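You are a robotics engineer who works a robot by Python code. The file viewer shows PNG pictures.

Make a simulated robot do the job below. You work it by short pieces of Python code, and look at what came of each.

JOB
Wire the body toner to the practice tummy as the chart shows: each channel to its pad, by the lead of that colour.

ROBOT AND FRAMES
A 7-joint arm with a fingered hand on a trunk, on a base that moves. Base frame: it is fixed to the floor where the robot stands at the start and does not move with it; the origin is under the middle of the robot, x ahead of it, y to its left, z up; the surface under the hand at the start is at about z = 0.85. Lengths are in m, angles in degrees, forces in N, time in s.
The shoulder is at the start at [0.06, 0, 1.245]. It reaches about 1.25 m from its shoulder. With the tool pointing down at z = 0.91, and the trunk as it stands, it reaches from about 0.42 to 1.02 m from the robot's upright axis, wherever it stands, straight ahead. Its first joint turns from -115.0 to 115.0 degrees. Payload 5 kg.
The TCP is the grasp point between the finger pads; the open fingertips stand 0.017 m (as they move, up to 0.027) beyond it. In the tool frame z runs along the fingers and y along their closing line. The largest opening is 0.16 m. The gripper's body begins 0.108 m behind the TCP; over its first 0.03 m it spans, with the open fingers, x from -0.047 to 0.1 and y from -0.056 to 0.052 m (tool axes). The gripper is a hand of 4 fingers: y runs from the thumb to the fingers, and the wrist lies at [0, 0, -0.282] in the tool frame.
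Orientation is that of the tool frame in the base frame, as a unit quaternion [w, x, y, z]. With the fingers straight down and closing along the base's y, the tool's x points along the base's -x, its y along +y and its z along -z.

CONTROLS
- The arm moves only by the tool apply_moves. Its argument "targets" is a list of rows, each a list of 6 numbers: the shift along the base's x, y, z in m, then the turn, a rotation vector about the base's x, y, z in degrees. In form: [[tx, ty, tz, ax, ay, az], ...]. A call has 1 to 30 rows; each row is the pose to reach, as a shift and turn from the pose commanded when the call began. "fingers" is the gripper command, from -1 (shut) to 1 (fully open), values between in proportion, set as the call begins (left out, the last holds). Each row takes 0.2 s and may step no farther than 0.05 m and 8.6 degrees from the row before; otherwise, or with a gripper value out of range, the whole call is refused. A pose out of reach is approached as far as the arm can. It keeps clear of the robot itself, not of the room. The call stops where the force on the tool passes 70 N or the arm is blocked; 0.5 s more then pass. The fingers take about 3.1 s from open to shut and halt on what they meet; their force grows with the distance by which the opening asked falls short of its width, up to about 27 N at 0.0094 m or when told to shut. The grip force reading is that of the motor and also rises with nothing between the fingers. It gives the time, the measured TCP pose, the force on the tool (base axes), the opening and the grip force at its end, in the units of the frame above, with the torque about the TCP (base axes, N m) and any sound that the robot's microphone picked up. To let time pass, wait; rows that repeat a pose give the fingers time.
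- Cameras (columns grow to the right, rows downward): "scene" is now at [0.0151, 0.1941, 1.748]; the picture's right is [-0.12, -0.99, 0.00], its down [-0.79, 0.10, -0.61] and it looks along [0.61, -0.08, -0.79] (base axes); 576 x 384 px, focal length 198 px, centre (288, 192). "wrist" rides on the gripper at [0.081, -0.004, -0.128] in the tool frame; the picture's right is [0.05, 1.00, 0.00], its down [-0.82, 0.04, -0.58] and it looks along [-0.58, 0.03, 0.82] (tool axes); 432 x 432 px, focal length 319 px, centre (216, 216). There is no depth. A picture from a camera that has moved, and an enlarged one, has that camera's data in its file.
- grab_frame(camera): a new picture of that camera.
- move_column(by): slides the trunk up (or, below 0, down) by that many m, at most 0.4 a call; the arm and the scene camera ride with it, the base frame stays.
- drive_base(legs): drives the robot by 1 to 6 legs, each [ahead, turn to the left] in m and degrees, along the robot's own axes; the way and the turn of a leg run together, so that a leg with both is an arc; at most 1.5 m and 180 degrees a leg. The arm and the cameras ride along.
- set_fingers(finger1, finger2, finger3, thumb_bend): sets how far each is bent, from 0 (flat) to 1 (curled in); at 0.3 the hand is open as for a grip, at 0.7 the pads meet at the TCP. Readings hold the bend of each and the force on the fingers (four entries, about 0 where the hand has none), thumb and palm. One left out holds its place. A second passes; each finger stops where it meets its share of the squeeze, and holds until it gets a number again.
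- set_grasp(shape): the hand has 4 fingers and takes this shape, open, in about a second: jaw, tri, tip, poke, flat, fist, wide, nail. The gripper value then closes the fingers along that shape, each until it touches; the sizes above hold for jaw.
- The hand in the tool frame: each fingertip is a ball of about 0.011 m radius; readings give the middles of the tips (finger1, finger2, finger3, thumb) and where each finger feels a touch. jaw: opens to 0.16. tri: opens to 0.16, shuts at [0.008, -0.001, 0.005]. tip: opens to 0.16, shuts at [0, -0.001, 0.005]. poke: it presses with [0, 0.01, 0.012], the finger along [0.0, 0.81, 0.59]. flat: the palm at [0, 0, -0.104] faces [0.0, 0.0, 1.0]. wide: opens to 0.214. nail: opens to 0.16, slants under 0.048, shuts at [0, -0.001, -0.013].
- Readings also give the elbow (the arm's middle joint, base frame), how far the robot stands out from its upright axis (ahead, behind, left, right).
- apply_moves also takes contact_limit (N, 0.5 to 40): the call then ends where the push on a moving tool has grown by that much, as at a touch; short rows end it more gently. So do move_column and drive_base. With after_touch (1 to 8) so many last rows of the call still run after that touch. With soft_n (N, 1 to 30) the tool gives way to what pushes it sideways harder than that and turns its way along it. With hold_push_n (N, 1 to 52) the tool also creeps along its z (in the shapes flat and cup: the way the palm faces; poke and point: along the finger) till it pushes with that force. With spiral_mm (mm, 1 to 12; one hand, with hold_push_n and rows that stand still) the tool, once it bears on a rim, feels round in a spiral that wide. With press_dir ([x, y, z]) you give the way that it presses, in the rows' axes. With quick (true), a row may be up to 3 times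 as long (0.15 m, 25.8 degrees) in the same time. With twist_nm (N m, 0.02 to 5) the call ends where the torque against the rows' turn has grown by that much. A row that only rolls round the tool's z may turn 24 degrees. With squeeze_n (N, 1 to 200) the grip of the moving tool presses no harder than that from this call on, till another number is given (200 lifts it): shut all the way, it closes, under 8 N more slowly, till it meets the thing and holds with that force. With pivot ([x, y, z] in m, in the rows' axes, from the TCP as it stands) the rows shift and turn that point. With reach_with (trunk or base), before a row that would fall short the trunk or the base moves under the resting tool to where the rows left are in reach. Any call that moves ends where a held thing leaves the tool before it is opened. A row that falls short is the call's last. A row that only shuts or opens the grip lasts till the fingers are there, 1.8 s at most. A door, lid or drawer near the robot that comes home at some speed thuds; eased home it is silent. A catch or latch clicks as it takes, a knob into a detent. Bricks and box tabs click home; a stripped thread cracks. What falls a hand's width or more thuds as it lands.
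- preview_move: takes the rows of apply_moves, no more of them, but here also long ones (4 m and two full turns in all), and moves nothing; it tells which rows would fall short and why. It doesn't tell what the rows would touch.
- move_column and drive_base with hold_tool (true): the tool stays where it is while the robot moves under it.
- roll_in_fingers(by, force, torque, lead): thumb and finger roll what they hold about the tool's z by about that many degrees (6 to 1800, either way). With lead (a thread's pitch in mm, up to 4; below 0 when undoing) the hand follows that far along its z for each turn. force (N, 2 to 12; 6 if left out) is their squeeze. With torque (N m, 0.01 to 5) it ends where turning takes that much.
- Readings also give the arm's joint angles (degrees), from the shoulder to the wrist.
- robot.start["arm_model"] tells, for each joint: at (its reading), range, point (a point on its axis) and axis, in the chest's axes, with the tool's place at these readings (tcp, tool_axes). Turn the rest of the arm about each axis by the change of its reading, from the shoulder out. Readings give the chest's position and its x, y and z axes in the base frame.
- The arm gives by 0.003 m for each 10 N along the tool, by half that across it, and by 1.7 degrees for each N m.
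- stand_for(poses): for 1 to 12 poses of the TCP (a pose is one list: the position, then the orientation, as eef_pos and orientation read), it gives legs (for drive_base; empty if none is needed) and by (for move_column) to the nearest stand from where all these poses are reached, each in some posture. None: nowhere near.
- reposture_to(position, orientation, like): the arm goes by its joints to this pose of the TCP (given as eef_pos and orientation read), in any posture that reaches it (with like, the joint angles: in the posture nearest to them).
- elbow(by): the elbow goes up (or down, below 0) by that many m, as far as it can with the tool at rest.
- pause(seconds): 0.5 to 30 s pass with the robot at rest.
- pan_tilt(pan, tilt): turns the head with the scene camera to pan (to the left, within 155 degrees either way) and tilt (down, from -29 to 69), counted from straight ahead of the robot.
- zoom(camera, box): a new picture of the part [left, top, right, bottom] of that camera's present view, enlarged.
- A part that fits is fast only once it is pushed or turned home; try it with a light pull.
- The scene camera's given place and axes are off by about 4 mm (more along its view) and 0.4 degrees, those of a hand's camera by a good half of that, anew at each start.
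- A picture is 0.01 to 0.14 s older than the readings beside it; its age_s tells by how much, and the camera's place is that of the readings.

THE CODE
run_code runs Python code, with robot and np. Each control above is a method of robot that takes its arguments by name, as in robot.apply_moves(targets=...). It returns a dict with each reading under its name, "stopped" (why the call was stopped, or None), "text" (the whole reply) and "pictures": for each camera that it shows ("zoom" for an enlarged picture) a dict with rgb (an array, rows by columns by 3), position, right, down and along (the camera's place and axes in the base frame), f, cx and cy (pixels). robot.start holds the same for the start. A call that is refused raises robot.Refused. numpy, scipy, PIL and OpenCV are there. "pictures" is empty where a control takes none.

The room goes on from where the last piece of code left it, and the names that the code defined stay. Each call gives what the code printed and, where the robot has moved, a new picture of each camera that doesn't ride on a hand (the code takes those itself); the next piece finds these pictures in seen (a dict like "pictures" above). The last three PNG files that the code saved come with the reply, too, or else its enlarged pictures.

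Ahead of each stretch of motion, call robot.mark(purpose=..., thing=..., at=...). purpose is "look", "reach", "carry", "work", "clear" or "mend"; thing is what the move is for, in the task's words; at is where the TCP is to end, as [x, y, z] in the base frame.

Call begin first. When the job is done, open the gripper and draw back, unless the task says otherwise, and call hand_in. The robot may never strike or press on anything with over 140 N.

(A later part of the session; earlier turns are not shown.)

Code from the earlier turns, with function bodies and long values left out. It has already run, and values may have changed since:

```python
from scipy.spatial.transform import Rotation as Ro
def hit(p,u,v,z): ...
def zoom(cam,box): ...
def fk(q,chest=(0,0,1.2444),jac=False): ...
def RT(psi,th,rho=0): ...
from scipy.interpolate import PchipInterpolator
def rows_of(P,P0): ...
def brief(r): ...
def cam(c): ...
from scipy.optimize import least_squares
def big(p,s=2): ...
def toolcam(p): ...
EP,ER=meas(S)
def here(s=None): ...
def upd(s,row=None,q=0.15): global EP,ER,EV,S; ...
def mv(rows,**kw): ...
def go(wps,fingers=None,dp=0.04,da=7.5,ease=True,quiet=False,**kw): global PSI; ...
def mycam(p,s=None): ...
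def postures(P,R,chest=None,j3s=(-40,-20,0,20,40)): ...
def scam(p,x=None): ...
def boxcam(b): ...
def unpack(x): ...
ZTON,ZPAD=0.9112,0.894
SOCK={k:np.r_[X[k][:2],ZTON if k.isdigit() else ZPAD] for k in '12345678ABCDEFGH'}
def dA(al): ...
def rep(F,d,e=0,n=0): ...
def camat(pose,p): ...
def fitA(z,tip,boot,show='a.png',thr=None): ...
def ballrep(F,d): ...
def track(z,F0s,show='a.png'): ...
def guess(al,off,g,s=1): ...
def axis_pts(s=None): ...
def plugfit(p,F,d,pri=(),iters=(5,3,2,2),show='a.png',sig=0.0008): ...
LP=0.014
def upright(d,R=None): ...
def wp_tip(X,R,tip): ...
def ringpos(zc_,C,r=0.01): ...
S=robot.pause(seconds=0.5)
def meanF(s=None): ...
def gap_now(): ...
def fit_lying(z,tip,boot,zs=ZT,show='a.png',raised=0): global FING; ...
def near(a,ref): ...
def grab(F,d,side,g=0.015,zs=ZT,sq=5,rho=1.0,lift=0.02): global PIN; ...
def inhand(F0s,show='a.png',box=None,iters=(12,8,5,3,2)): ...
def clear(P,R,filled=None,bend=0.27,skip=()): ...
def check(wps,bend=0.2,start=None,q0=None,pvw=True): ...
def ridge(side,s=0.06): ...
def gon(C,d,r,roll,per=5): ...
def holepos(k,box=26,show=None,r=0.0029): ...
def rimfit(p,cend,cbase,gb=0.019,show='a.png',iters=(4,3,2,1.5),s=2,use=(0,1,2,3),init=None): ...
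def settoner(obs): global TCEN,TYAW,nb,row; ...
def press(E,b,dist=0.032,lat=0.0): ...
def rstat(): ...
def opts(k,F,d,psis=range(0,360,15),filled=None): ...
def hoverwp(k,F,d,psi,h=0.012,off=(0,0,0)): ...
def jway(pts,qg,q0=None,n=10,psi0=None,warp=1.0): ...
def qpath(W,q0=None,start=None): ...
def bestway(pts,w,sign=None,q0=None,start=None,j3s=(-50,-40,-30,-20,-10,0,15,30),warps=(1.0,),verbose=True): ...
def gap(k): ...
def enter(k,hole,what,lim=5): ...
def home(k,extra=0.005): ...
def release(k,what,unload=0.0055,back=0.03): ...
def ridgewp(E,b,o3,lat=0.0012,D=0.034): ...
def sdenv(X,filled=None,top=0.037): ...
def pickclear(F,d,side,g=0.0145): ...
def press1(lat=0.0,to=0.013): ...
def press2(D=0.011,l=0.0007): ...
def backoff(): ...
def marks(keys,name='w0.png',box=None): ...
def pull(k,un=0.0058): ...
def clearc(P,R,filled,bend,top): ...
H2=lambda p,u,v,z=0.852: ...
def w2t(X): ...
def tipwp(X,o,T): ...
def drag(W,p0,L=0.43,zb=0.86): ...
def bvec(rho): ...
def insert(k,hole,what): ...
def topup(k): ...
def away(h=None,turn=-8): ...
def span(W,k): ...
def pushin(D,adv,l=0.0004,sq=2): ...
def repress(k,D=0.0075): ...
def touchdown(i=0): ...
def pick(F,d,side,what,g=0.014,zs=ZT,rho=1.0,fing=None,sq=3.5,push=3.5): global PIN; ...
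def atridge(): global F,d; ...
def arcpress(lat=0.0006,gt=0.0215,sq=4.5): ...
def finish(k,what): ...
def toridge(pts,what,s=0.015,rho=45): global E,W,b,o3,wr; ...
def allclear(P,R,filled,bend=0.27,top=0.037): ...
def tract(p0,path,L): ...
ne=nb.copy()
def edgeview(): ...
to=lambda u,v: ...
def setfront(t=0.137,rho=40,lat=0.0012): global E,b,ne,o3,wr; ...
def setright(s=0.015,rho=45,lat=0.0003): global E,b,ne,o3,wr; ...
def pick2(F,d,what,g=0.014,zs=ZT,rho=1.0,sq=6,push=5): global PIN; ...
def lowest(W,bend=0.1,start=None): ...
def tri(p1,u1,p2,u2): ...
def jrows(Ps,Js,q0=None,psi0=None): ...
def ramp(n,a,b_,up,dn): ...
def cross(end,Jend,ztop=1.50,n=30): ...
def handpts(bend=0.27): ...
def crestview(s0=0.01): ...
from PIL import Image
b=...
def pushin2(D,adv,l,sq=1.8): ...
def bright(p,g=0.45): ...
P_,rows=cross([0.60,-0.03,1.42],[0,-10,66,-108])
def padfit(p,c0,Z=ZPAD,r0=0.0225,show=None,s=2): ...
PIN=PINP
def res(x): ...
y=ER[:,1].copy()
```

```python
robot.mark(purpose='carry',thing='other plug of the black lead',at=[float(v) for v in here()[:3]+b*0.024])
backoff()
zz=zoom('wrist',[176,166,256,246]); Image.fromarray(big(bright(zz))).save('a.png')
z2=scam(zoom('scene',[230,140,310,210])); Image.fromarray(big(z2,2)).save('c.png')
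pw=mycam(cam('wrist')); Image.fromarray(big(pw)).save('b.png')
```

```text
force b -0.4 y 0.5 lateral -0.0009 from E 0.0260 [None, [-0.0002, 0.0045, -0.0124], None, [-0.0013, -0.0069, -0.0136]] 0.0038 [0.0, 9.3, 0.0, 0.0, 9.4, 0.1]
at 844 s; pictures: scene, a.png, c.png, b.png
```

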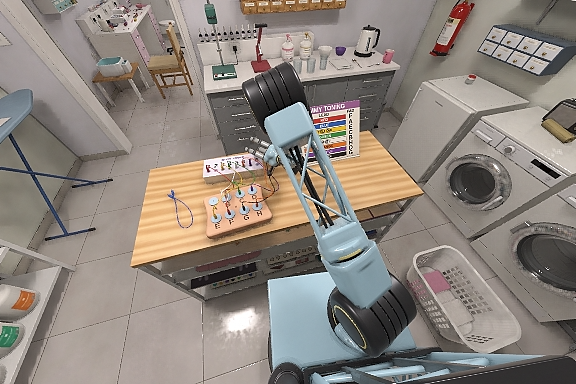

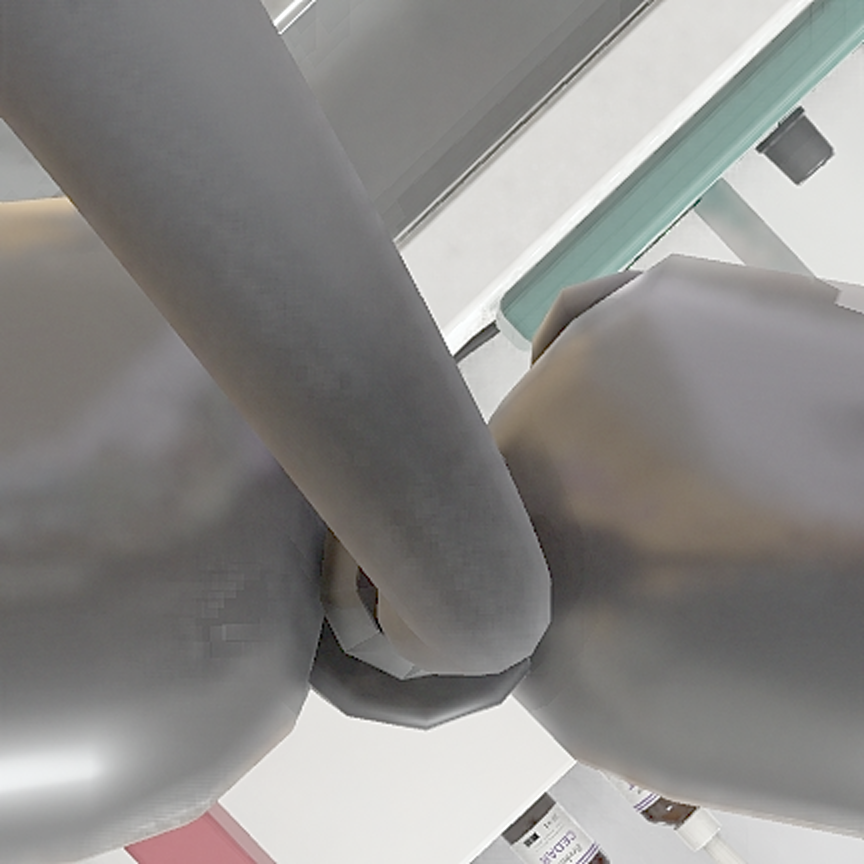

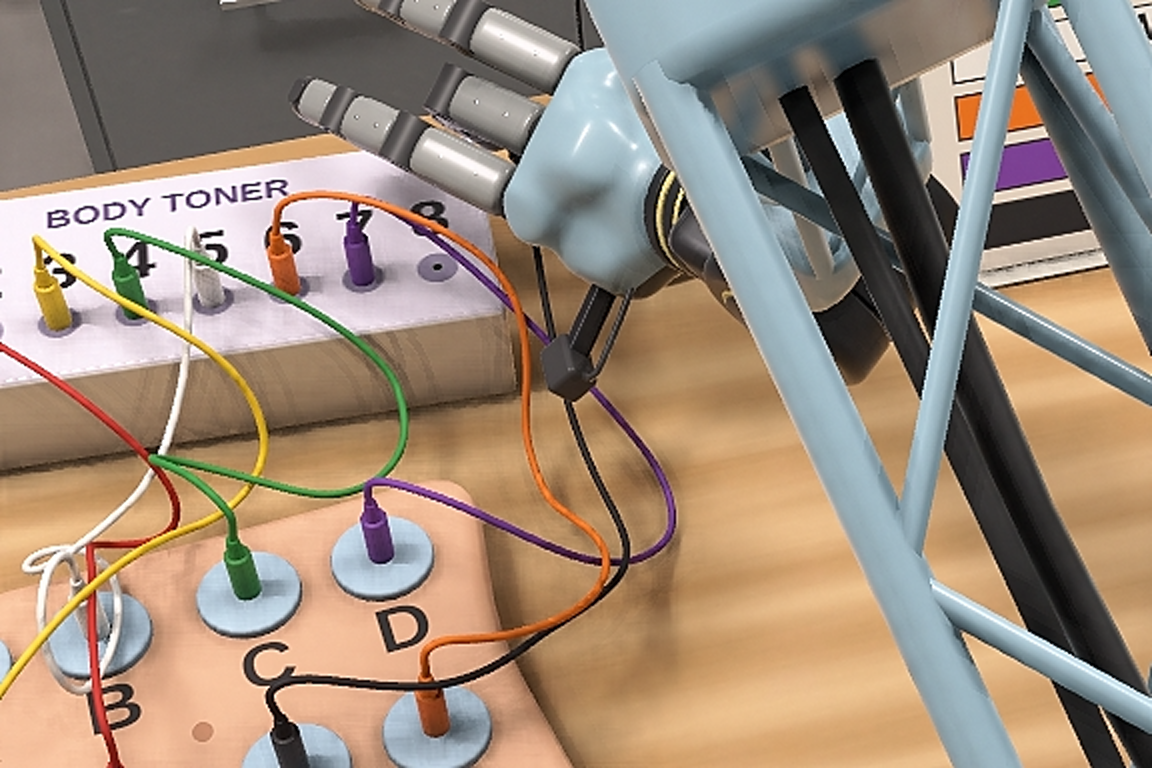

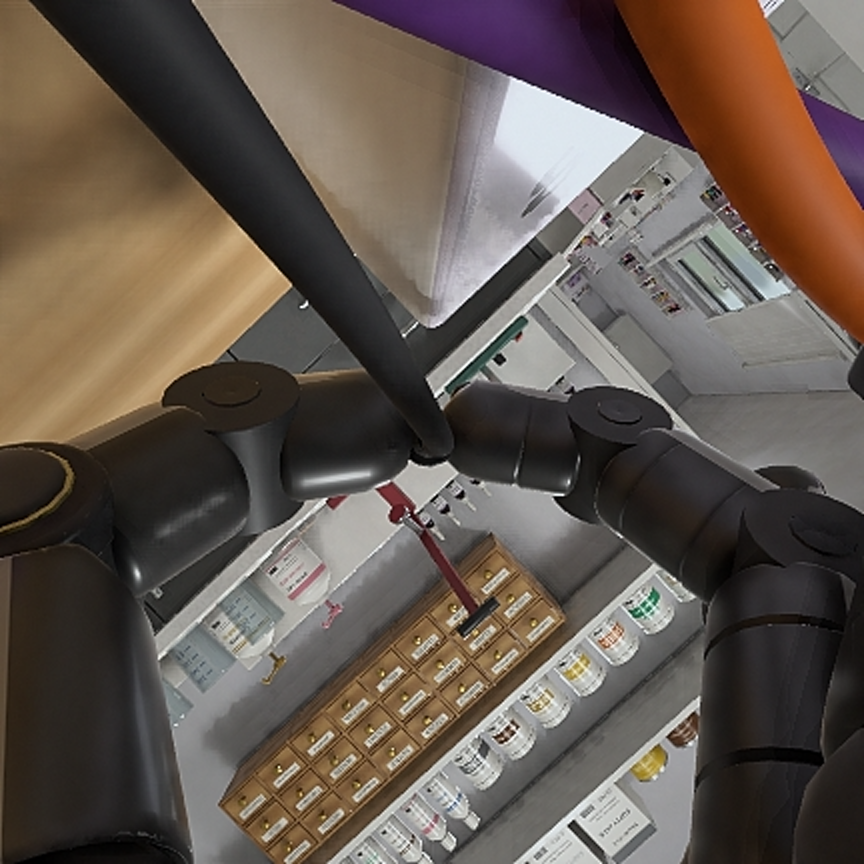

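```python
F,d=rimfit(toolcam(bright(zz)),(434,580),(421,578),gb=0.022,iters=(4,3,2,1.5,1.5))
opts('8',F,d,psis=range(220,335,10))
for ps in (255,270,300):
    w=hoverwp('8',F,d,ps,0.014);R=RT(*w[3:]);print(np.round(w,3))
    for qg in postures(np.array(w[:3])-R@PIN,R,j3s=(-40,-20,0,20)): print('  ',np.round(qg).astype(int))
print(S['joint angles'])
```

```text
score 23 radii [0.0027 0.0039 0.006  0.006 ]
face [-0.0141 -0.0028  0.0044] alpha 53.8 skew -2.2 tip [-0.0224 -0.0033  0.0157] err 0.00 n 0 axis z at x=0: -0.0149
   ball line: 22.9 mm behind the face, off axis -0.8 mm
   world dir [ 0.9989  0.046  -0.0121]
8 230:2(f3/plug6) 240:10(f3/plug6) 250:18(f2/plug7) 260:18(f3/tummy) 270:14(f3/tummy) 280:12(f3/tummy) 290:13(f3/tummy) 300:16(th/plug7) 310:12(th/plug7) 320:6(th/plug7) 330:0(th/plug7)
[  0.794   0.256   0.962 255.     36.158   2.182]
   [ -45   66  -40   58    7   87 -150]
   [ -45   66  -40   58 -173  -87   30]
   [ -37   62  -20   58   -9   87 -140]
   [-37  62 -20  58 171 -87  40]
   [ -28   60    0   58  -24   90 -132]
   [-28  60   0  58 156 -90  48]
   [ -18   62   20   58  -39   94 -124]
   [-18  62  20  58 141 -94  56]
[  0.795   0.256   0.962 270.     36.158   2.182]
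   [ -49   62  -40   67    2   76 -159]
   [ -49   62  -40   67 -178  -76   21]
   [ -40   57  -20   67  -15   77 -149]
   [-40  57 -20  67 165 -77  31]
   [ -29   56    0   67  -30   80 -140]
   [-29  56   0  67 150 -80  40]
   [ -19   57   20   67  -45   86 -132]
   [-19  57  20  67 135 -86  48]
[  0.795   0.257   0.962 300.     36.158   2.182]
   [ -55   55  -40   84   -6   51 -178]
   [-55  55 -40  84 174 -51   2]
   [ -44   49  -20   84  -27   54 -164]
   [-44  49 -20  84 153 -54  16]
   [ -31   47    0   84  -43   60 -154]
   [-31  47   0  84 137 -60  26]
   [ -18   49   20   84  -57   68 -146]
   [-18  49  20  84 123 -68  34]
[-26.4, 49.8, -22.4, 112.5, -30.5, -55.7, -11.3]
at 844 s; pictures: a.png
```

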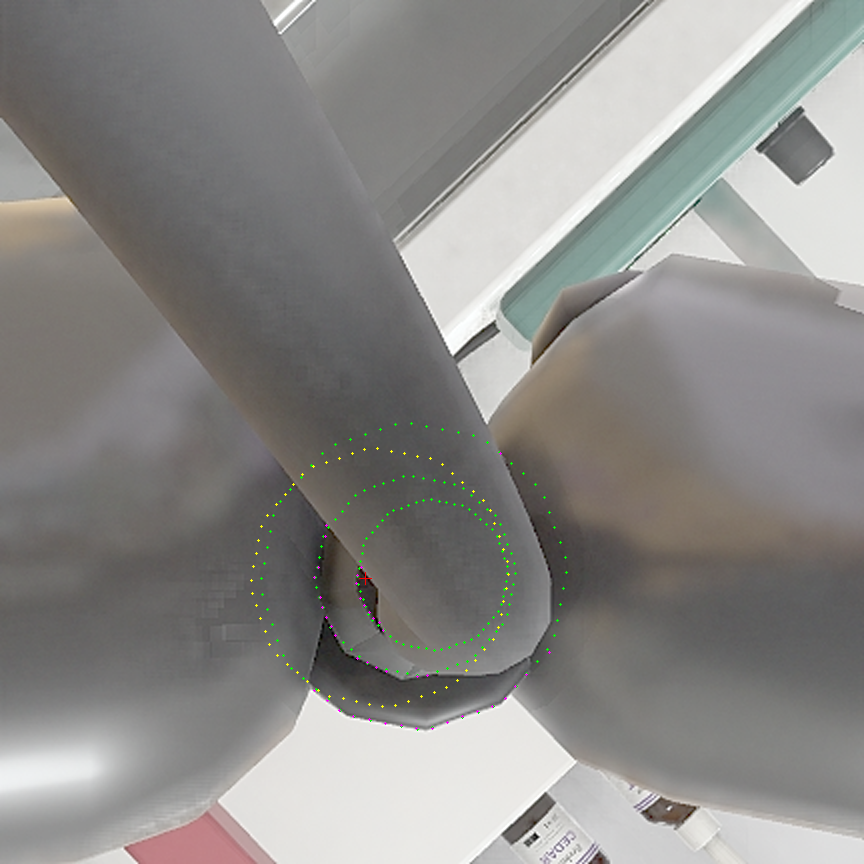

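```python
w8=hoverwp('8',F,d,265,0.014);wH=list(np.array(w8)+[0.004,-0.004,0.06,0,0,0])
W=bestway([[0.835,0.195,0.985],[0.815,0.20,1.04],[0.80,0.23,1.05]],wH,1,j3s=(-20,-10,0),warps=(1.0,1.2))
print(check(W,bend=0.05));lowest(W,0.05);print(np.round(W,3))
Q,er=qpath(W);print(np.round(Q).astype(int))
```

```text
cost 743 aim [ -38   56  -20   62  -14   84 -148] warp 1.0 ends [ -17   56   23   62  -44   94 -132] rows 22 max dq 15 psi 265
cost 746 aim [ -38   56  -20   62  -14   84 -148] warp 1.2 ends [ -17   56   23   62  -44   94 -132] rows 22 max dq 15 psi 265
cost 756 aim [ -33   54  -10   62  -21   86 -144] warp 1.0 ends [ -16   57   26   62  -47   95 -131] rows 22 max dq 19 psi 265
clear min (0.0003, 'f1/plug7') at row 8 of 22 end (0.0717, 'f2/plug7') | q end [ -17   56   23   62  -44   94 -132] max dq 15.0 ik err 0.0002 elbow [0.47 0.14 1.39]
[  0.799   0.252   1.022 265.     36.158   2.182] 22 rows: every row is in reach
True
f1(0.76,0.21,0.975) th(0.85,0.18,0.902)
f1(0.82,0.32,0.969) th(0.85,0.17,0.926)
f1(0.81,0.32,0.956) th(0.84,0.16,0.951)
f1(0.79,0.31,0.946) f2(0.83,0.21,0.971)
f1(0.77,0.30,0.944) f2(0.82,0.23,0.984)
f1(0.75,0.28,0.951) f2(0.81,0.23,0.999)
f1(0.73,0.26,0.963) f2(0.79,0.23,1.011)
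f3(0.74,0.30,0.976) f2(0.78,0.23,1.019)
f3(0.72,0.29,0.983) f2(0.77,0.24,1.027)
f3(0.70,0.29,0.990) f2(0.76,0.25,1.028)
f3(0.68,0.29,0.996) f2(0.78,0.25,1.021)
f3(0.68,0.29,0.997) th(0.82,0.25,1.010)
[[  0.851   0.205   0.945 184.88  -53.466  29.994]
 [  0.844   0.199   0.962 186.517 -50.469  14.601]
 [  0.837   0.195   0.98  190.248 -45.536   0.321]
 [  0.83    0.195   0.999 196.613 -38.11  -12.177]
 [  0.824   0.197   1.02  206.023 -27.605 -21.881]
 [  0.817   0.199   1.036 218.719 -13.54  -27.502]
 [  0.809   0.208   1.045 233.691   2.691 -27.54 ]
 [  0.8     0.228   1.05  247.91   17.344 -21.865]
 [  0.799   0.241   1.043 258.21   28.615 -11.549]
 [  0.799   0.252   1.022 265.     36.158   2.182]]
[[ -26   50  -22  112  -30  -56  -11]
 [ -30   48  -25  113  -30  -51  -15]
 [ -33   46  -28  114  -30  -45  -19]
 [ -36   45  -30  114  -31  -39  -22]
 [ -38   44  -33  114  -33  -34  -25]
 [ -41   43  -34  113  -36  -28  -27]
 [ -42   41  -35  112  -40  -22  -29]
 [ -42   40  -34  111  -46  -15  -30]
 [ -40   37  -29  110  -54   -7  -29]
 [ -30   34  -15  108  -62    5  -31]
 [ -19   33    0  106  -63   16  -41]
 [ -15   33    7  104  -58   24  -53]
 [ -13   33   11  101  -55   31  -62]
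 [ -12   34   14   98  -52   38  -71]
 [ -11   35   17   95  -49   45  -80]
 [ -11   36   18   92  -48   51  -86]
 [ -12   38   19   89  -48   57  -93]
 [ -13   40   21   85  -46   64 -100]
 [ -13   43   22   81  -46   70 -106]
 [ -14   46   22   77  -45   76 -113]
 [ -15   49   23   72  -45   82 -119]
 [ -16   52   23   67  -45   88 -125]
 [ -17   56   23   62  -44   94 -132]]
at 844 s; pictures: scene
```

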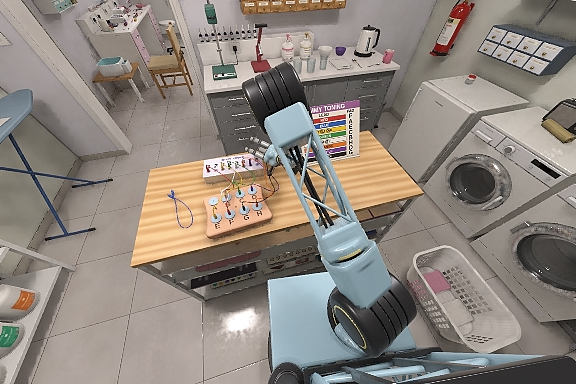

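```python
def rowcheck(P,Q,bend=0.05):
    H,nm=handpts(bend)
    for i in list(range(0,len(P),2))+[len(P)-1]:
        p_=P[i];R=RT(*p_[3:]);t=p_[:3]-R@PIN;X=t+H[:,:3]@R.T;sp=np.isin(nm,['f1','f3']);a=(X[:,2]-H[:,3]+(~sp)).argmin()
        print(np.round(p_,3),np.round(Q[i]).astype(int),clear(t,R,bend=bend),nm[a],np.round(X[a,:2],2),'%.3f'%(X[a,2]-H[a,3]))
R=RT(*wH[3:]);qg=[q for q in postures(np.array(wH[:3])-R@PIN,R,j3s=(-5,)) if q[5]>0][0];print(qg)
n=26;h=here()
pts=np.array([h[:3],[0.842,0.197,0.99],[0.825,0.192,1.05],[0.805,0.205,1.088],[0.797,0.235,1.075],wH[:3]])
tt=np.array([0,0.17,0.34,0.55,0.78,1.0]);f=PchipInterpolator(tt,pts);s_=ramp(n,0,n,3,4);Ps=f(s_)
J0=np.array(S['joint angles'])[[2,4,5,6]];u=ramp(n,3,n,5,4);Js=J0+np.outer(u,qg[[2,4,5,6]]-J0)
P_,Q=jrows(Ps,Js);rows=np.array(rows_of(P_,h));rowcheck(P_,Q)
Rs=[ER]+[RT(*p_[3:]) for p_ in P_];print('turn',max(np.degrees(Ro.from_matrix(b_@a.T).magnitude()) for a,b_ in zip(Rs[:-1],Rs[1:])),'total',np.linalg.norm(rows[-1,3:]))
print(robot.preview_move(targets=[[float(v) for v in r] for r in rows])['text'][:100])
```

```text
[ -30.8992   54.195    -5.       62.0678  -24.8884   86.6537 -141.9622]
Traceback (most recent call last):
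  File "code360", line 11, in <module>
    P_,Q=jrows(Ps,Js);rows=np.array(rows_of(P_,h));rowcheck(P_,Q)
         ~~~~~^^^^^^^
  File "code278", line 7, in jrows
    x=least_squares(res,q[[0,1,3]]).x;qq[[0,1,3]]=x;q=qq.copy();a=ang(fk(q,ch)[1],ps);ps=a[0];out.append(list(P_)+list(a));Q.append(q)
      ~~~~~~~~~~~~~^^^^^^^^^^^^^^^^
  File "code278", line 6, in res
    qq[[0,1,3]]=x;p_,R=fk(qq,ch);return p_+R@PIN-P_
                       ~~^^^^^^^
  File "code9", line 22, in fk
    Ri=rod(JA[i],np.radians(q[i]-J0[i]));t=R@(JP[i]-Ri@JP[i])+t;R=R@Ri
                                 ~~^^^
IndexError: index 4 is out of bounds for axis 0 with size 4
at 844 s; pictures: none, as the robot has not moved
```

```python
am=robot.start['arm_model'];print(am.keys() if isinstance(am,dict) else type(am))
js=am['joints'] if 'joints' in am else am
J0=np.array([j['at'] for j in js],float);print(J0)
pp,RR=fk(np.array(S['joint angles']),S['chest position']);print(pp,EP,np.degrees(Ro.from_matrix(RR@ER.T).magnitude()))
```

```text
dict_keys(['at', 'range', 'point', 'axis', 'slides', 'tcp', 'tool_axes'])
Traceback (most recent call last):
  File "code361", line 3, in <module>
    J0=np.array([j['at'] for j in js],float);print(J0)
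                 ~^^^^^^
TypeError: string indices must be integers, not 'str'
at 844 s; pictures: none, as the robot has not moved
```

```python
J0=np.array(am['at'],float);print(J0)
pp,RR=fk(np.array(S['joint angles']),S['chest position']);print(pp,EP,np.degrees(Ro.from_matrix(RR@ER.T).magnitude()))
def jplan(pts,tt,qg,n,lag=3):
    h=here();f_=PchipInterpolator(np.array(tt),np.array([h[:3]]+[list(p_)[:3] for p_ in pts]));Ps=f_(ramp(n,0,n,3,4))
    Ja=np.array(S['joint angles'])[[2,4,5,6]];u=ramp(n,lag,n,5,4);Js=Ja+np.outer(u,np.array(qg)[[2,4,5,6]]-Ja)
    P_,Q=jrows(Ps,Js);rows=np.array(rows_of(P_,h));rowcheck(P_,Q)
    Rs=[ER]+[RT(*p_[3:]) for p_ in P_];print('turn',max(np.degrees(Ro.from_matrix(b_@a.T).magnitude()) for a,b_ in zip(Rs[:-1],Rs[1:])),'total',np.linalg.norm(rows[-1,3:]),'step',np.linalg.norm(np.diff(np.vstack([np.zeros(3),rows[:,:3]]),axis=0),axis=1).max())
    print(robot.preview_move(targets=[[float(v) for v in r] for r in rows])['text'][:60]);return P_,rows
P_,rows=jplan([[0.842,0.197,0.99],[0.825,0.192,1.05],[0.805,0.205,1.088],[0.797,0.235,1.075],wH[:3]],[0,0.17,0.34,0.55,0.78,1.0],qg,28)
```

```text
[ 10.88  17.08  18.21 110.05  -6.58  53.84 -79.54]
[0.8699 0.2216 0.9249] [0.8692 0.2221 0.9248] 0.021151415477630654
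[  0.858   0.213   0.931 184.992 -55.123  46.199] [-26  49 -22 113 -30 -56 -11] (0.0283, 'palm/chart') f1 [0.76 0.21] 0.970
[  0.853   0.206   0.951 184.743 -55.851  46.857] [-26  47 -22 114 -30 -56 -11] (0.025, 'palm/chart') f1 [0.75 0.2 ] 0.989
[  0.845   0.199   0.98  184.606 -56.691  44.794] [-26  43 -22 117 -30 -53 -14] (0.0446, 'palm/chart') f1 [0.75 0.2 ] 1.017
[  0.837   0.195   1.011 184.929 -56.628  36.665] [-26  38 -21 118 -30 -45 -21] (0.0434, 'th/chart') f1 [0.74 0.2 ] 1.046
[  0.828   0.192   1.04  186.29  -54.875  23.311] [-27  32 -19 118 -30 -31 -34] (0.039, 'th/chart') f1 [0.8  0.31] 1.055
[  0.82    0.193   1.062 189.236 -51.117   9.362] [-28  28 -18 116 -29 -18 -46] (0.0454, 'th/chart') f1 [0.78 0.31] 1.048
[  0.811   0.198   1.08  194.431 -45.301  -3.786] [-30  25 -16 113 -28  -4 -59] (0.056, 'th/chart') f1 [0.76 0.31] 1.040
[  0.805   0.205   1.088 202.432 -36.202 -15.454] [-31  25 -14 109 -28  10 -72] (0.0652, 'th/chart') f1 [0.74 0.3 ] 1.027
[  0.801   0.215   1.086 214.148 -23.058 -24.077] [-32  27 -13 103 -27  24 -85] (0.0865, 'th/chart') f1 [0.72 0.29] 1.014
[  0.798   0.227   1.081 228.898  -6.859 -27.694] [-33  31 -11  96 -27  38 -97] (0.0812, 'f3/plug6') f1 [0.7  0.27] 1.009
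[  0.797   0.237   1.073 243.519   9.544 -25.247] [ -33   35   -9   88  -26   52 -110] (0.0883, 'f3/plug6') f3 [0.71 0.31] 1.005
[  0.797   0.244   1.058 255.101  23.296 -17.076] [ -33   42   -8   79  -26   66 -123] (0.0885, 'f3/plugD') f3 [0.7 0.3] 1.000
[  0.798   0.25    1.037 262.239  32.45   -5.67 ] [ -32   49   -6   69  -25   79 -135] (0.079, 'f3/plugD') f3 [0.68 0.29] 0.997
[  0.798   0.252   1.024 264.74   35.81    1.286] [ -31   54   -5   63  -25   86 -141] (0.0731, 'f2/plug7') f3 [0.68 0.29] 0.997
[  0.799   0.252   1.022 265.     36.158   2.181] [ -31   54   -5   62  -25   87 -142] (0.0717, 'f2/plug7') f3 [0.68 0.29] 0.997
turn 8.42739181373751 total 143.99588955818263 step 0.015917897874544264
every row is in reach
fingertips at the last pose, as now be
at 844 s; pictures: scene
```

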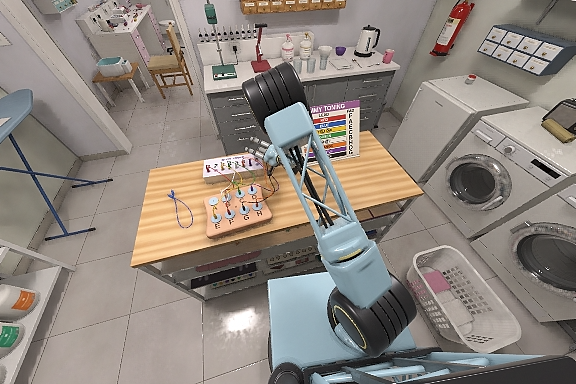

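```python
robot.mark(purpose='carry',thing='plug of the black lead to channel 8',at=[float(v) for v in w8[:3]])
mv(rows,fingers=-1,squeeze_n=21);PSI=P_[-1][3];brief(S)
print(S['opening'],S['finger forces'])
zz=zoom('wrist',[176,166,256,246])
F,d=rimfit(toolcam(bright(zz)),None,None,gb=0.022,iters=(6,4,3,2,1.5),init=(F,d))
pw=marks(['8','7','6','5'])
z2=scam(zoom('scene',[220,135,310,215])); Image.fromarray(big(z2,2)).save('c.png')
```

```text
t=850.7 pinch [0.7985 0.2535 1.0222] ang [265.2  36.2   2.2] F [-0.1, -0.1, -0.3] open 0.0032 grip 20.6 q [ -17   56   23   62  -44   93 -132] stopped: None
   > touch: [-, [-0.0006, 0.004, -0.0108], -, [-0.0014, -0.0075, -0.0115]]
0.0032 [0.0, 17.5, 0.0, 0.0, 17.3, 0.1]
score 46 radii [0.0026 0.004  0.006  0.006 ]
face [-0.0148 -0.0023  0.005 ] alpha 53.3 skew -1.9 tip [-0.0231 -0.0028  0.0162] err 0.00 n 0 axis z at x=0: -0.0148
   ball line: 23.8 mm behind the face, off axis -0.7 mm
   world dir [-0.0032  0.009  -1.    ]
at 851 s; pictures: scene, a.png, w0.png, c.png
```

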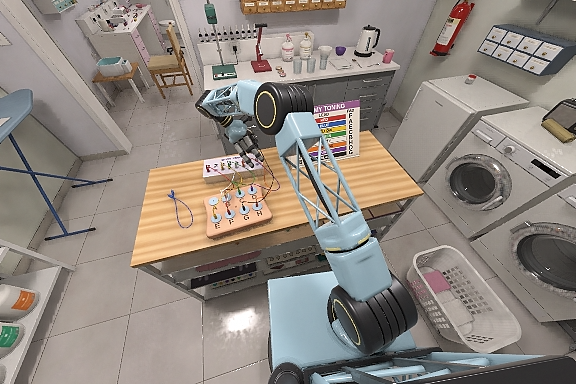

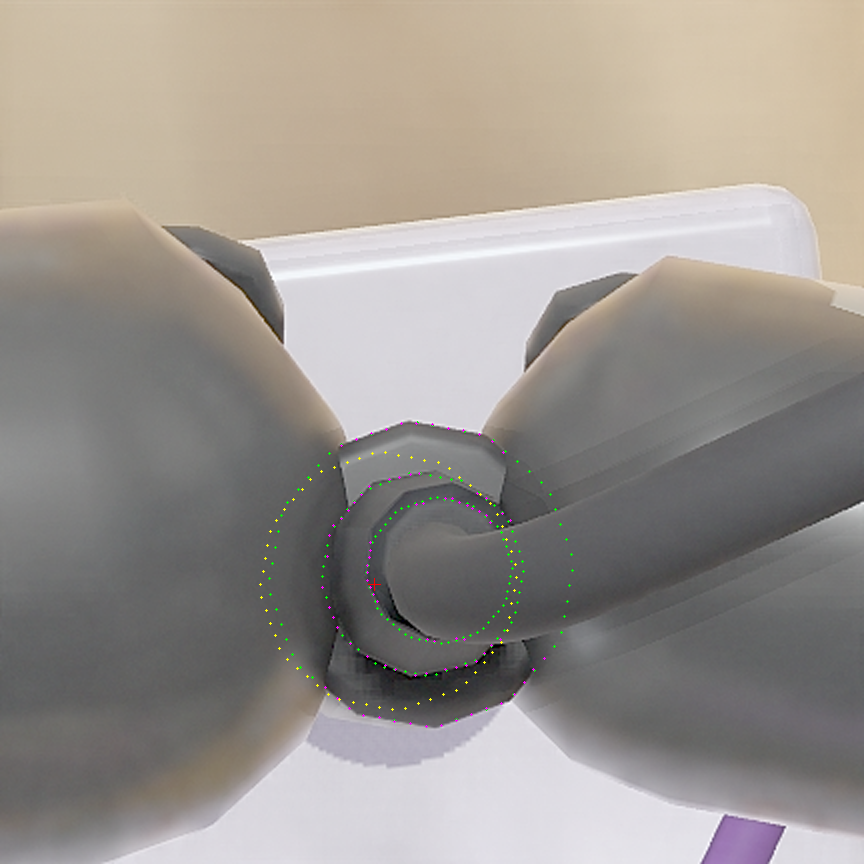

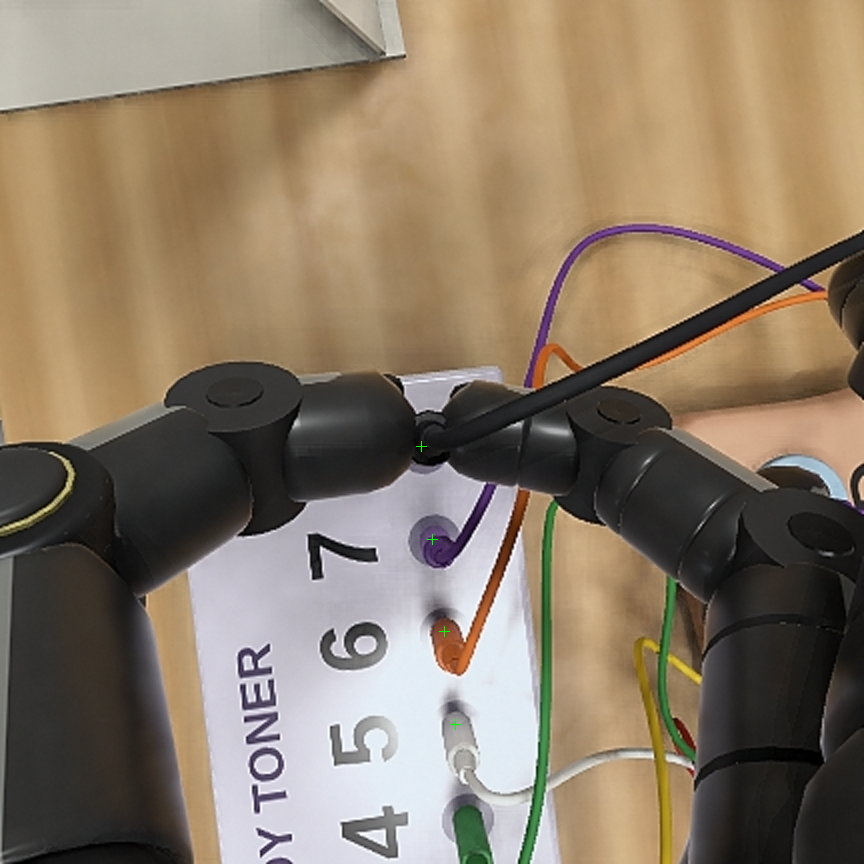

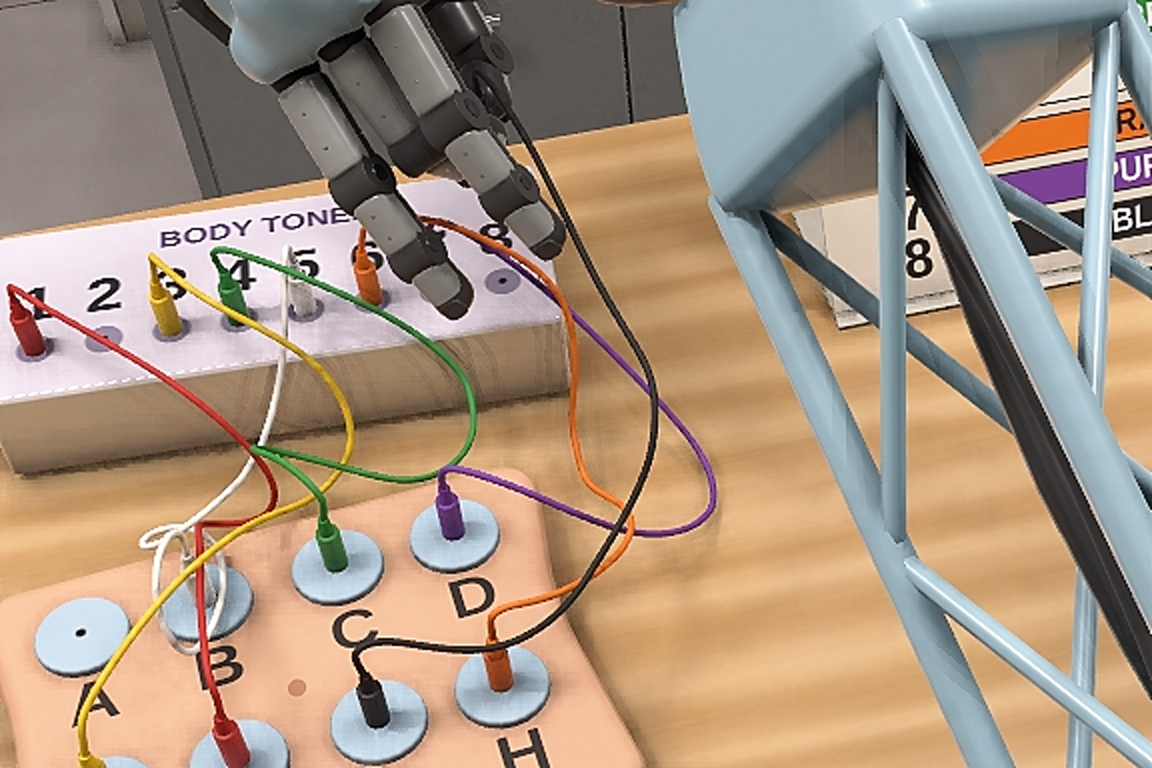

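```python
F,d=rimfit(toolcam(bright(zz)),(446,561),(424,573),gb=0.0225,iters=(2,1.5,1.5))
```

```text
score 52 radii [0.0028 0.0039 0.006  0.006 ]
face [-0.0151 -0.0026  0.004 ] alpha 51.4 skew -2.6 tip [-0.0238 -0.0033  0.0149] err 0.00 n 0 axis z at x=0: -0.0149
   ball line: 23.2 mm behind the face, off axis -0.8 mm
   world dir [ 0.0107  0.0417 -0.9991]
at 851 s; pictures: a.png
```

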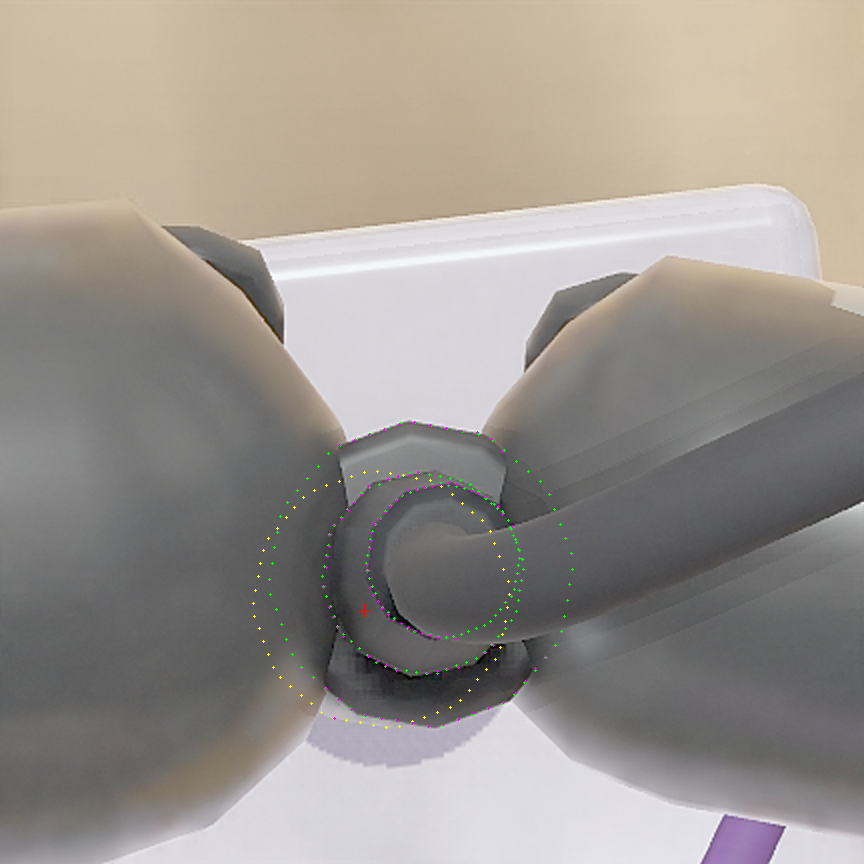

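```python
w8=hoverwp('8',F,d,near(262,PSI),0.014)
W=[list(np.array(w8)+[0.003,-0.001,0.03,0,0,0]),w8];print(check(W,bend=0.05))
go(W,dp=0.016)
print(S['opening'],S['finger forces'])
zz=zoom('wrist',[176,166,256,246])
F,d=rimfit(toolcam(bright(zz)),None,None,gb=0.0225,iters=(3,2,1.5),init=(F,d))
pw=marks(['8','7','6','5'])
z2=scam(zoom('scene',[230,140,290,190])); Image.fromarray(big(z2,2)).save('c.png')
```

```text
clear min (0.0261, 'f2/plug7') at row 2 of 2 end (0.0261, 'f2/plug7') | q end [ -19   61   21   60  -44   94 -128] max dq 2.0 ik err 0.0000 elbow [0.49 0.16 1.35]
[  0.795   0.256   0.962 262.     38.623   2.562] 2 rows: every row is in reach
True
t=852.2 pinch [0.7951 0.2563 0.9623] ang [262.   38.5   2.6] F [-0.1, 1.0, -0.2] open 0.0032 grip 21.2 q [ -19   61   21   60  -44   94 -128] stopped: None
   > touch: [-, [-0.0008, 0.0041, -0.0108], -, [-0.0013, -0.0069, -0.0126]]
0.0032 [0.1, 17.6, 0.1, 0.0, 17.4, 0.1]
score 54 radii [0.0028 0.0039 0.006  0.006 ]
face [-0.015  -0.0027  0.0039] alpha 51.4 skew -2.6 tip [-0.0238 -0.0033  0.0149] err 0.00 n 0 axis z at x=0: -0.0149
   ball line: 23.2 mm behind the face, off axis -0.8 mm
   world dir [ 0.0004  0.0013 -1.    ]
at 852 s; pictures: scene, a.png, w0.png, c.png
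```

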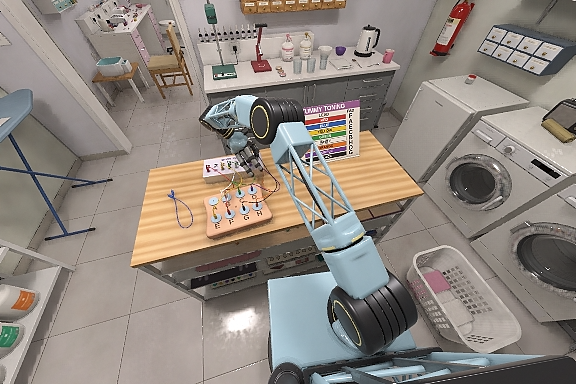

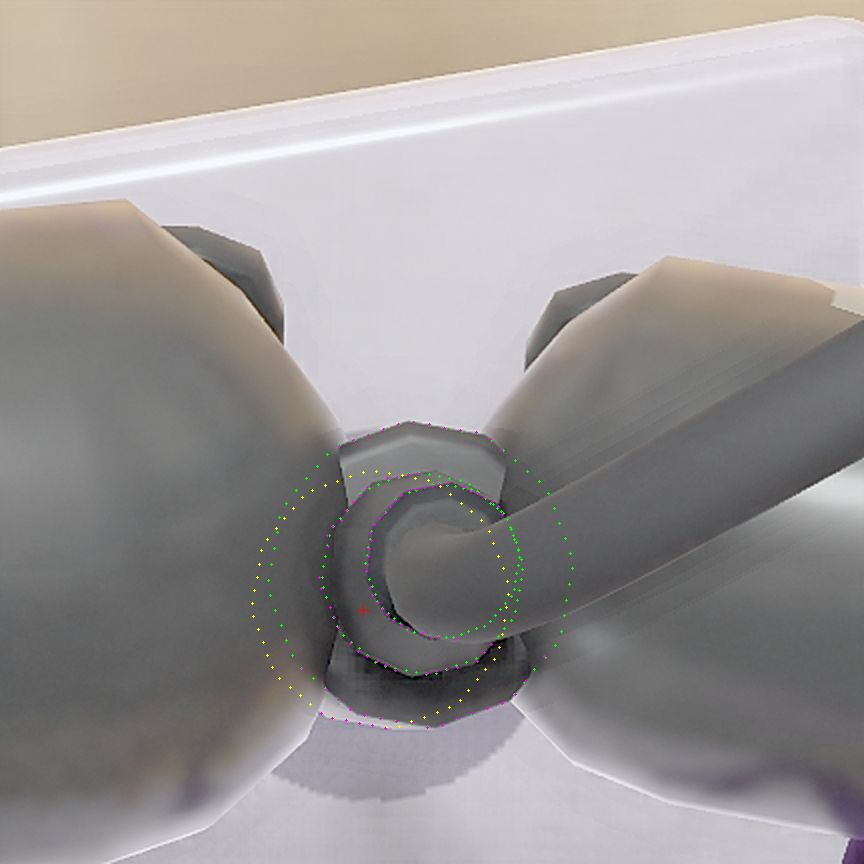

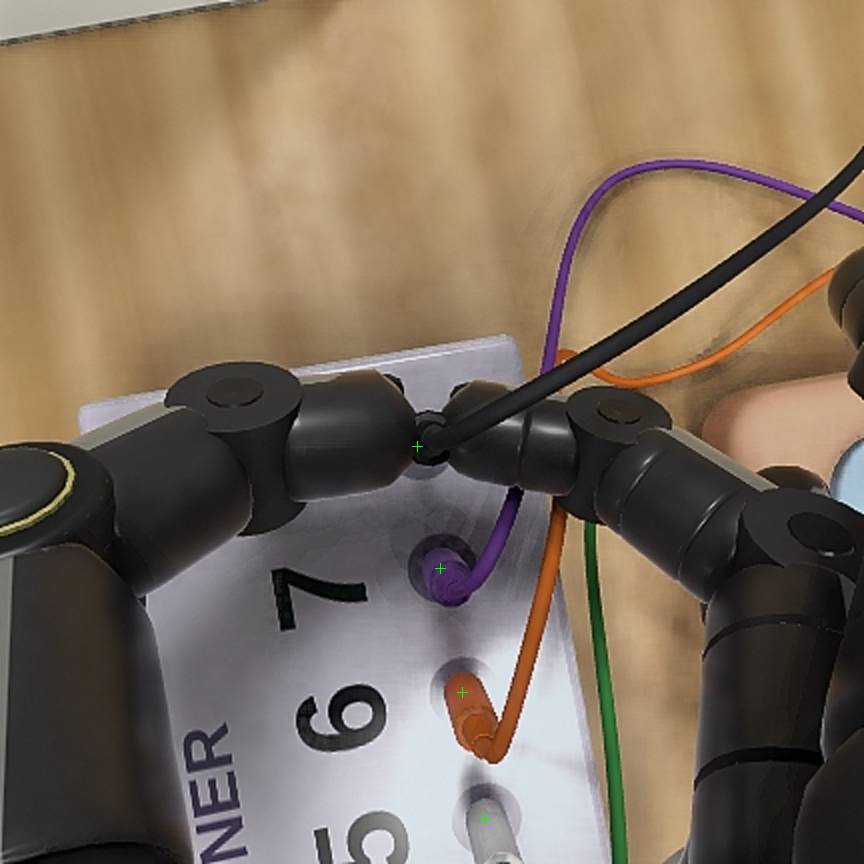

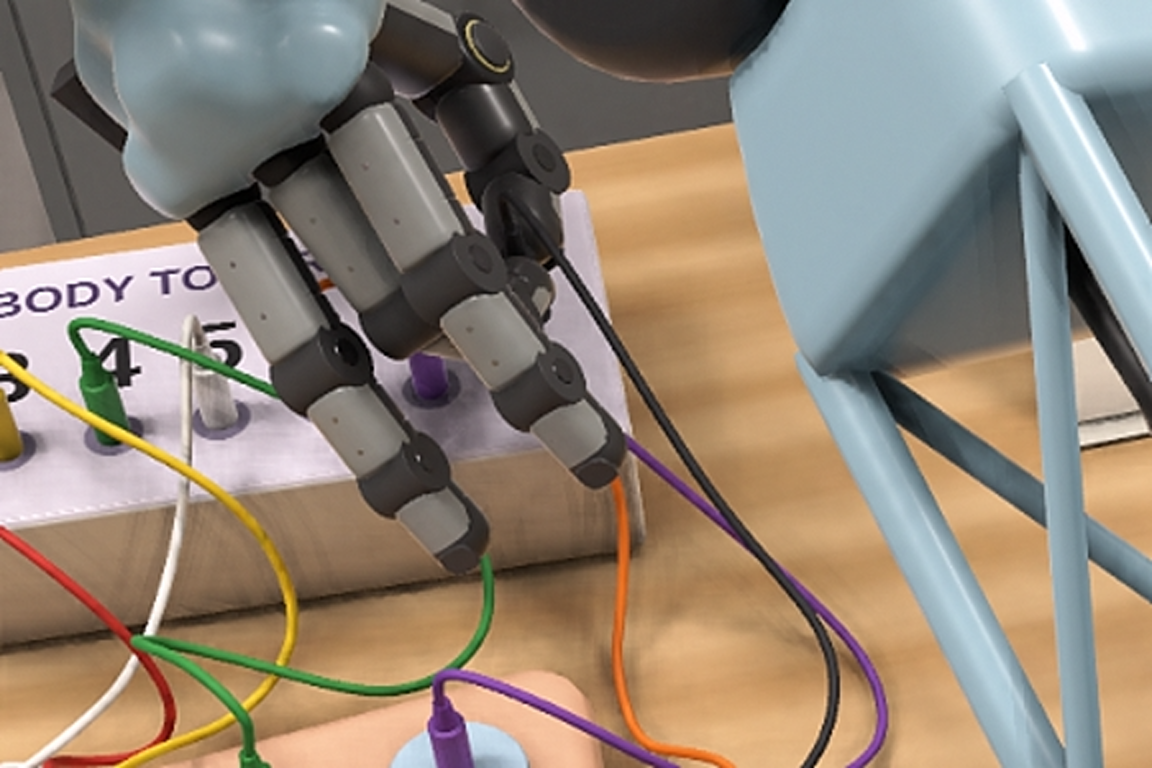

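```python
zc=mycam(zz)
def circfit(P,r=None):
    P=np.array(P)[:,:2];sol=least_squares(lambda x:np.linalg.norm(P-x[:2],axis=1)-(x[2] if r is None else r),[*P.mean(0),0.01]);return sol.x
z7=mycam(zoom('wrist',[185,255,285,355]));Image.fromarray(big(bright(z7,0.8))).save('a.png')
pts8=[hit(zc,u/2,v/2,ZTON) for u,v in ((272,772),(300,786),(335,797),(372,800),(410,797),(450,785),(490,763),(522,733))]
for r_ in (None,0.0095,0.010,0.0105):
    P_=np.array(pts8)[:,:2];sol=least_squares(lambda x:np.linalg.norm(P_-x[:2],axis=1)-(x[2] if r_ is None else r_),[*SOCK['8'][:2],0.01]);print(r_,(sol.x[:2]-SOCK['8'][:2]).round(4),sol.x[2].round(4))
print(EP+ER@(F+d*LP),SOCK['8'])
```

```text
None [-0.0011 -0.0007] 0.0107
0.0095 [-0.0012  0.0007] 0.01
0.01 [-0.0011  0.0001] 0.01
0.0105 [-0.0011 -0.0004] 0.01
[0.7947 0.2572 0.9253] [0.7943 0.2571 0.9112]
at 852 s; pictures: a.png
```

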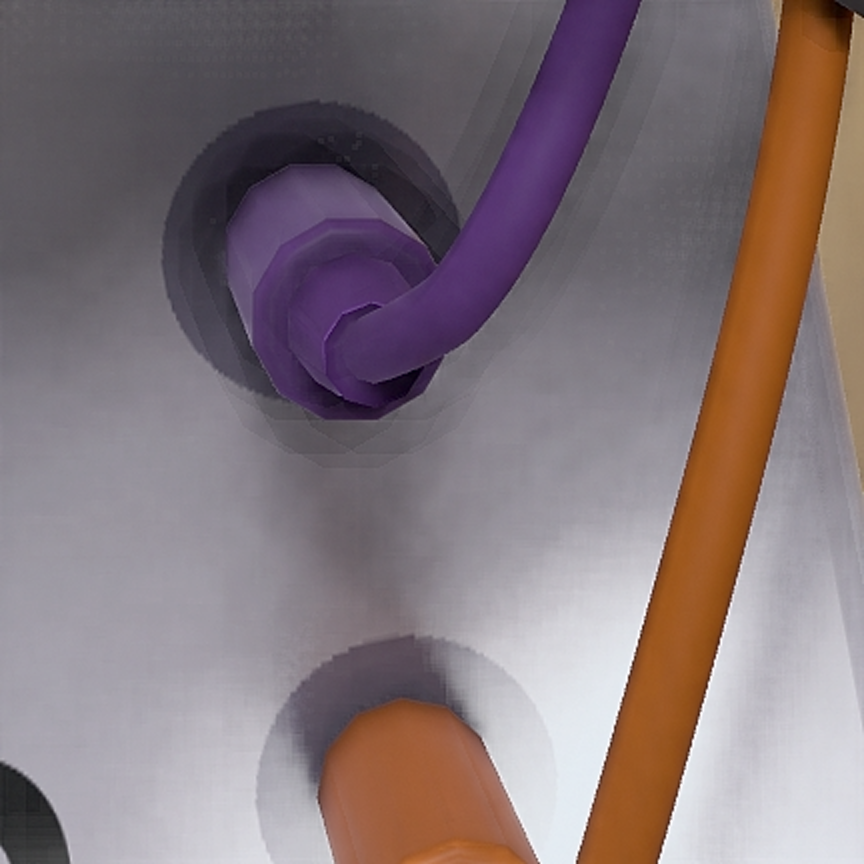

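```python
for k,ps in (('7',((163,260),(185,178),(240,120),(315,102),(390,122),(440,172),(460,225),(185,335),(240,388))),('6',((256,790),(280,705),(340,653),(410,636),(480,655),(535,710),(556,785),(268,845)))):
    P_=np.array([hit(z7,u/2,v/2,ZTON) for u,v in ps])[:,:2];sol=least_squares(lambda x:np.linalg.norm(P_-x[:2],axis=1)-x[2],[*SOCK[k][:2],0.01]);print(k,(sol.x[:2]-SOCK[k][:2]).round(4),sol.x[2].round(4))
```

```text
7 [-0.0007  0.0001] 0.0101
6 [-0.0004 -0.    ] 0.01
at 852 s; pictures: none, as the robot has not moved
```

```python
k='8';what='plug of the black lead in channel 8'
if insert(k,SOCK[k]+np.array([-0.001,0.0001,0]),what): finish(k,what)
print(here(),S['opening'])
w=cam('wrist'); Image.fromarray(big(w)).save('b.png')
z2=scam(zoom('scene',[155,175,205,235])); Image.fromarray(big(z2,2)).save('c.png')
```

```text
tip off [ 0.  -0.4  4.3]
stopped face above 5.4 mm side [ 0.6 -0.4] F [-0.8, -1.0, -1.3] [0.0, 19.5, 0.1, 0.0, 18.2, 0.0] [None, [-0.0015, 0.0037, -0.0109], None, [-0.0015, -0.0071, -0.012]] False
stopped face above -0.4 F [-0.7, -2.0, 1.2] snap True
pressed [-1.16 -2.81 14.63] face above -1.1 False [0.0, 25.4, 0.1, 0.0, 24.8, 0.1] [None, [-0.0027, 0.0043, -0.0077], None, [-0.0043, -0.0073, -0.0087]] [0.27, 0.74, 0.27, 0.87]
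pull from 2.5 N: stopped in row 2: the force on the tool changed by as much as was asked; the commanded pose now lies on the row's line, as far along as the tool got [-0.1, -1.5, 0.9] rose 0.9
open 0.0236 [-0.2, -0.8, -0.2] [0.0, 0.0, 0.1, 0.0, 0.0, 0.0]
[  0.7937   0.2551   0.9344 262.04    38.2666   2.5724] 0.0236
at 861 s; pictures: scene, b.png, c.png
```

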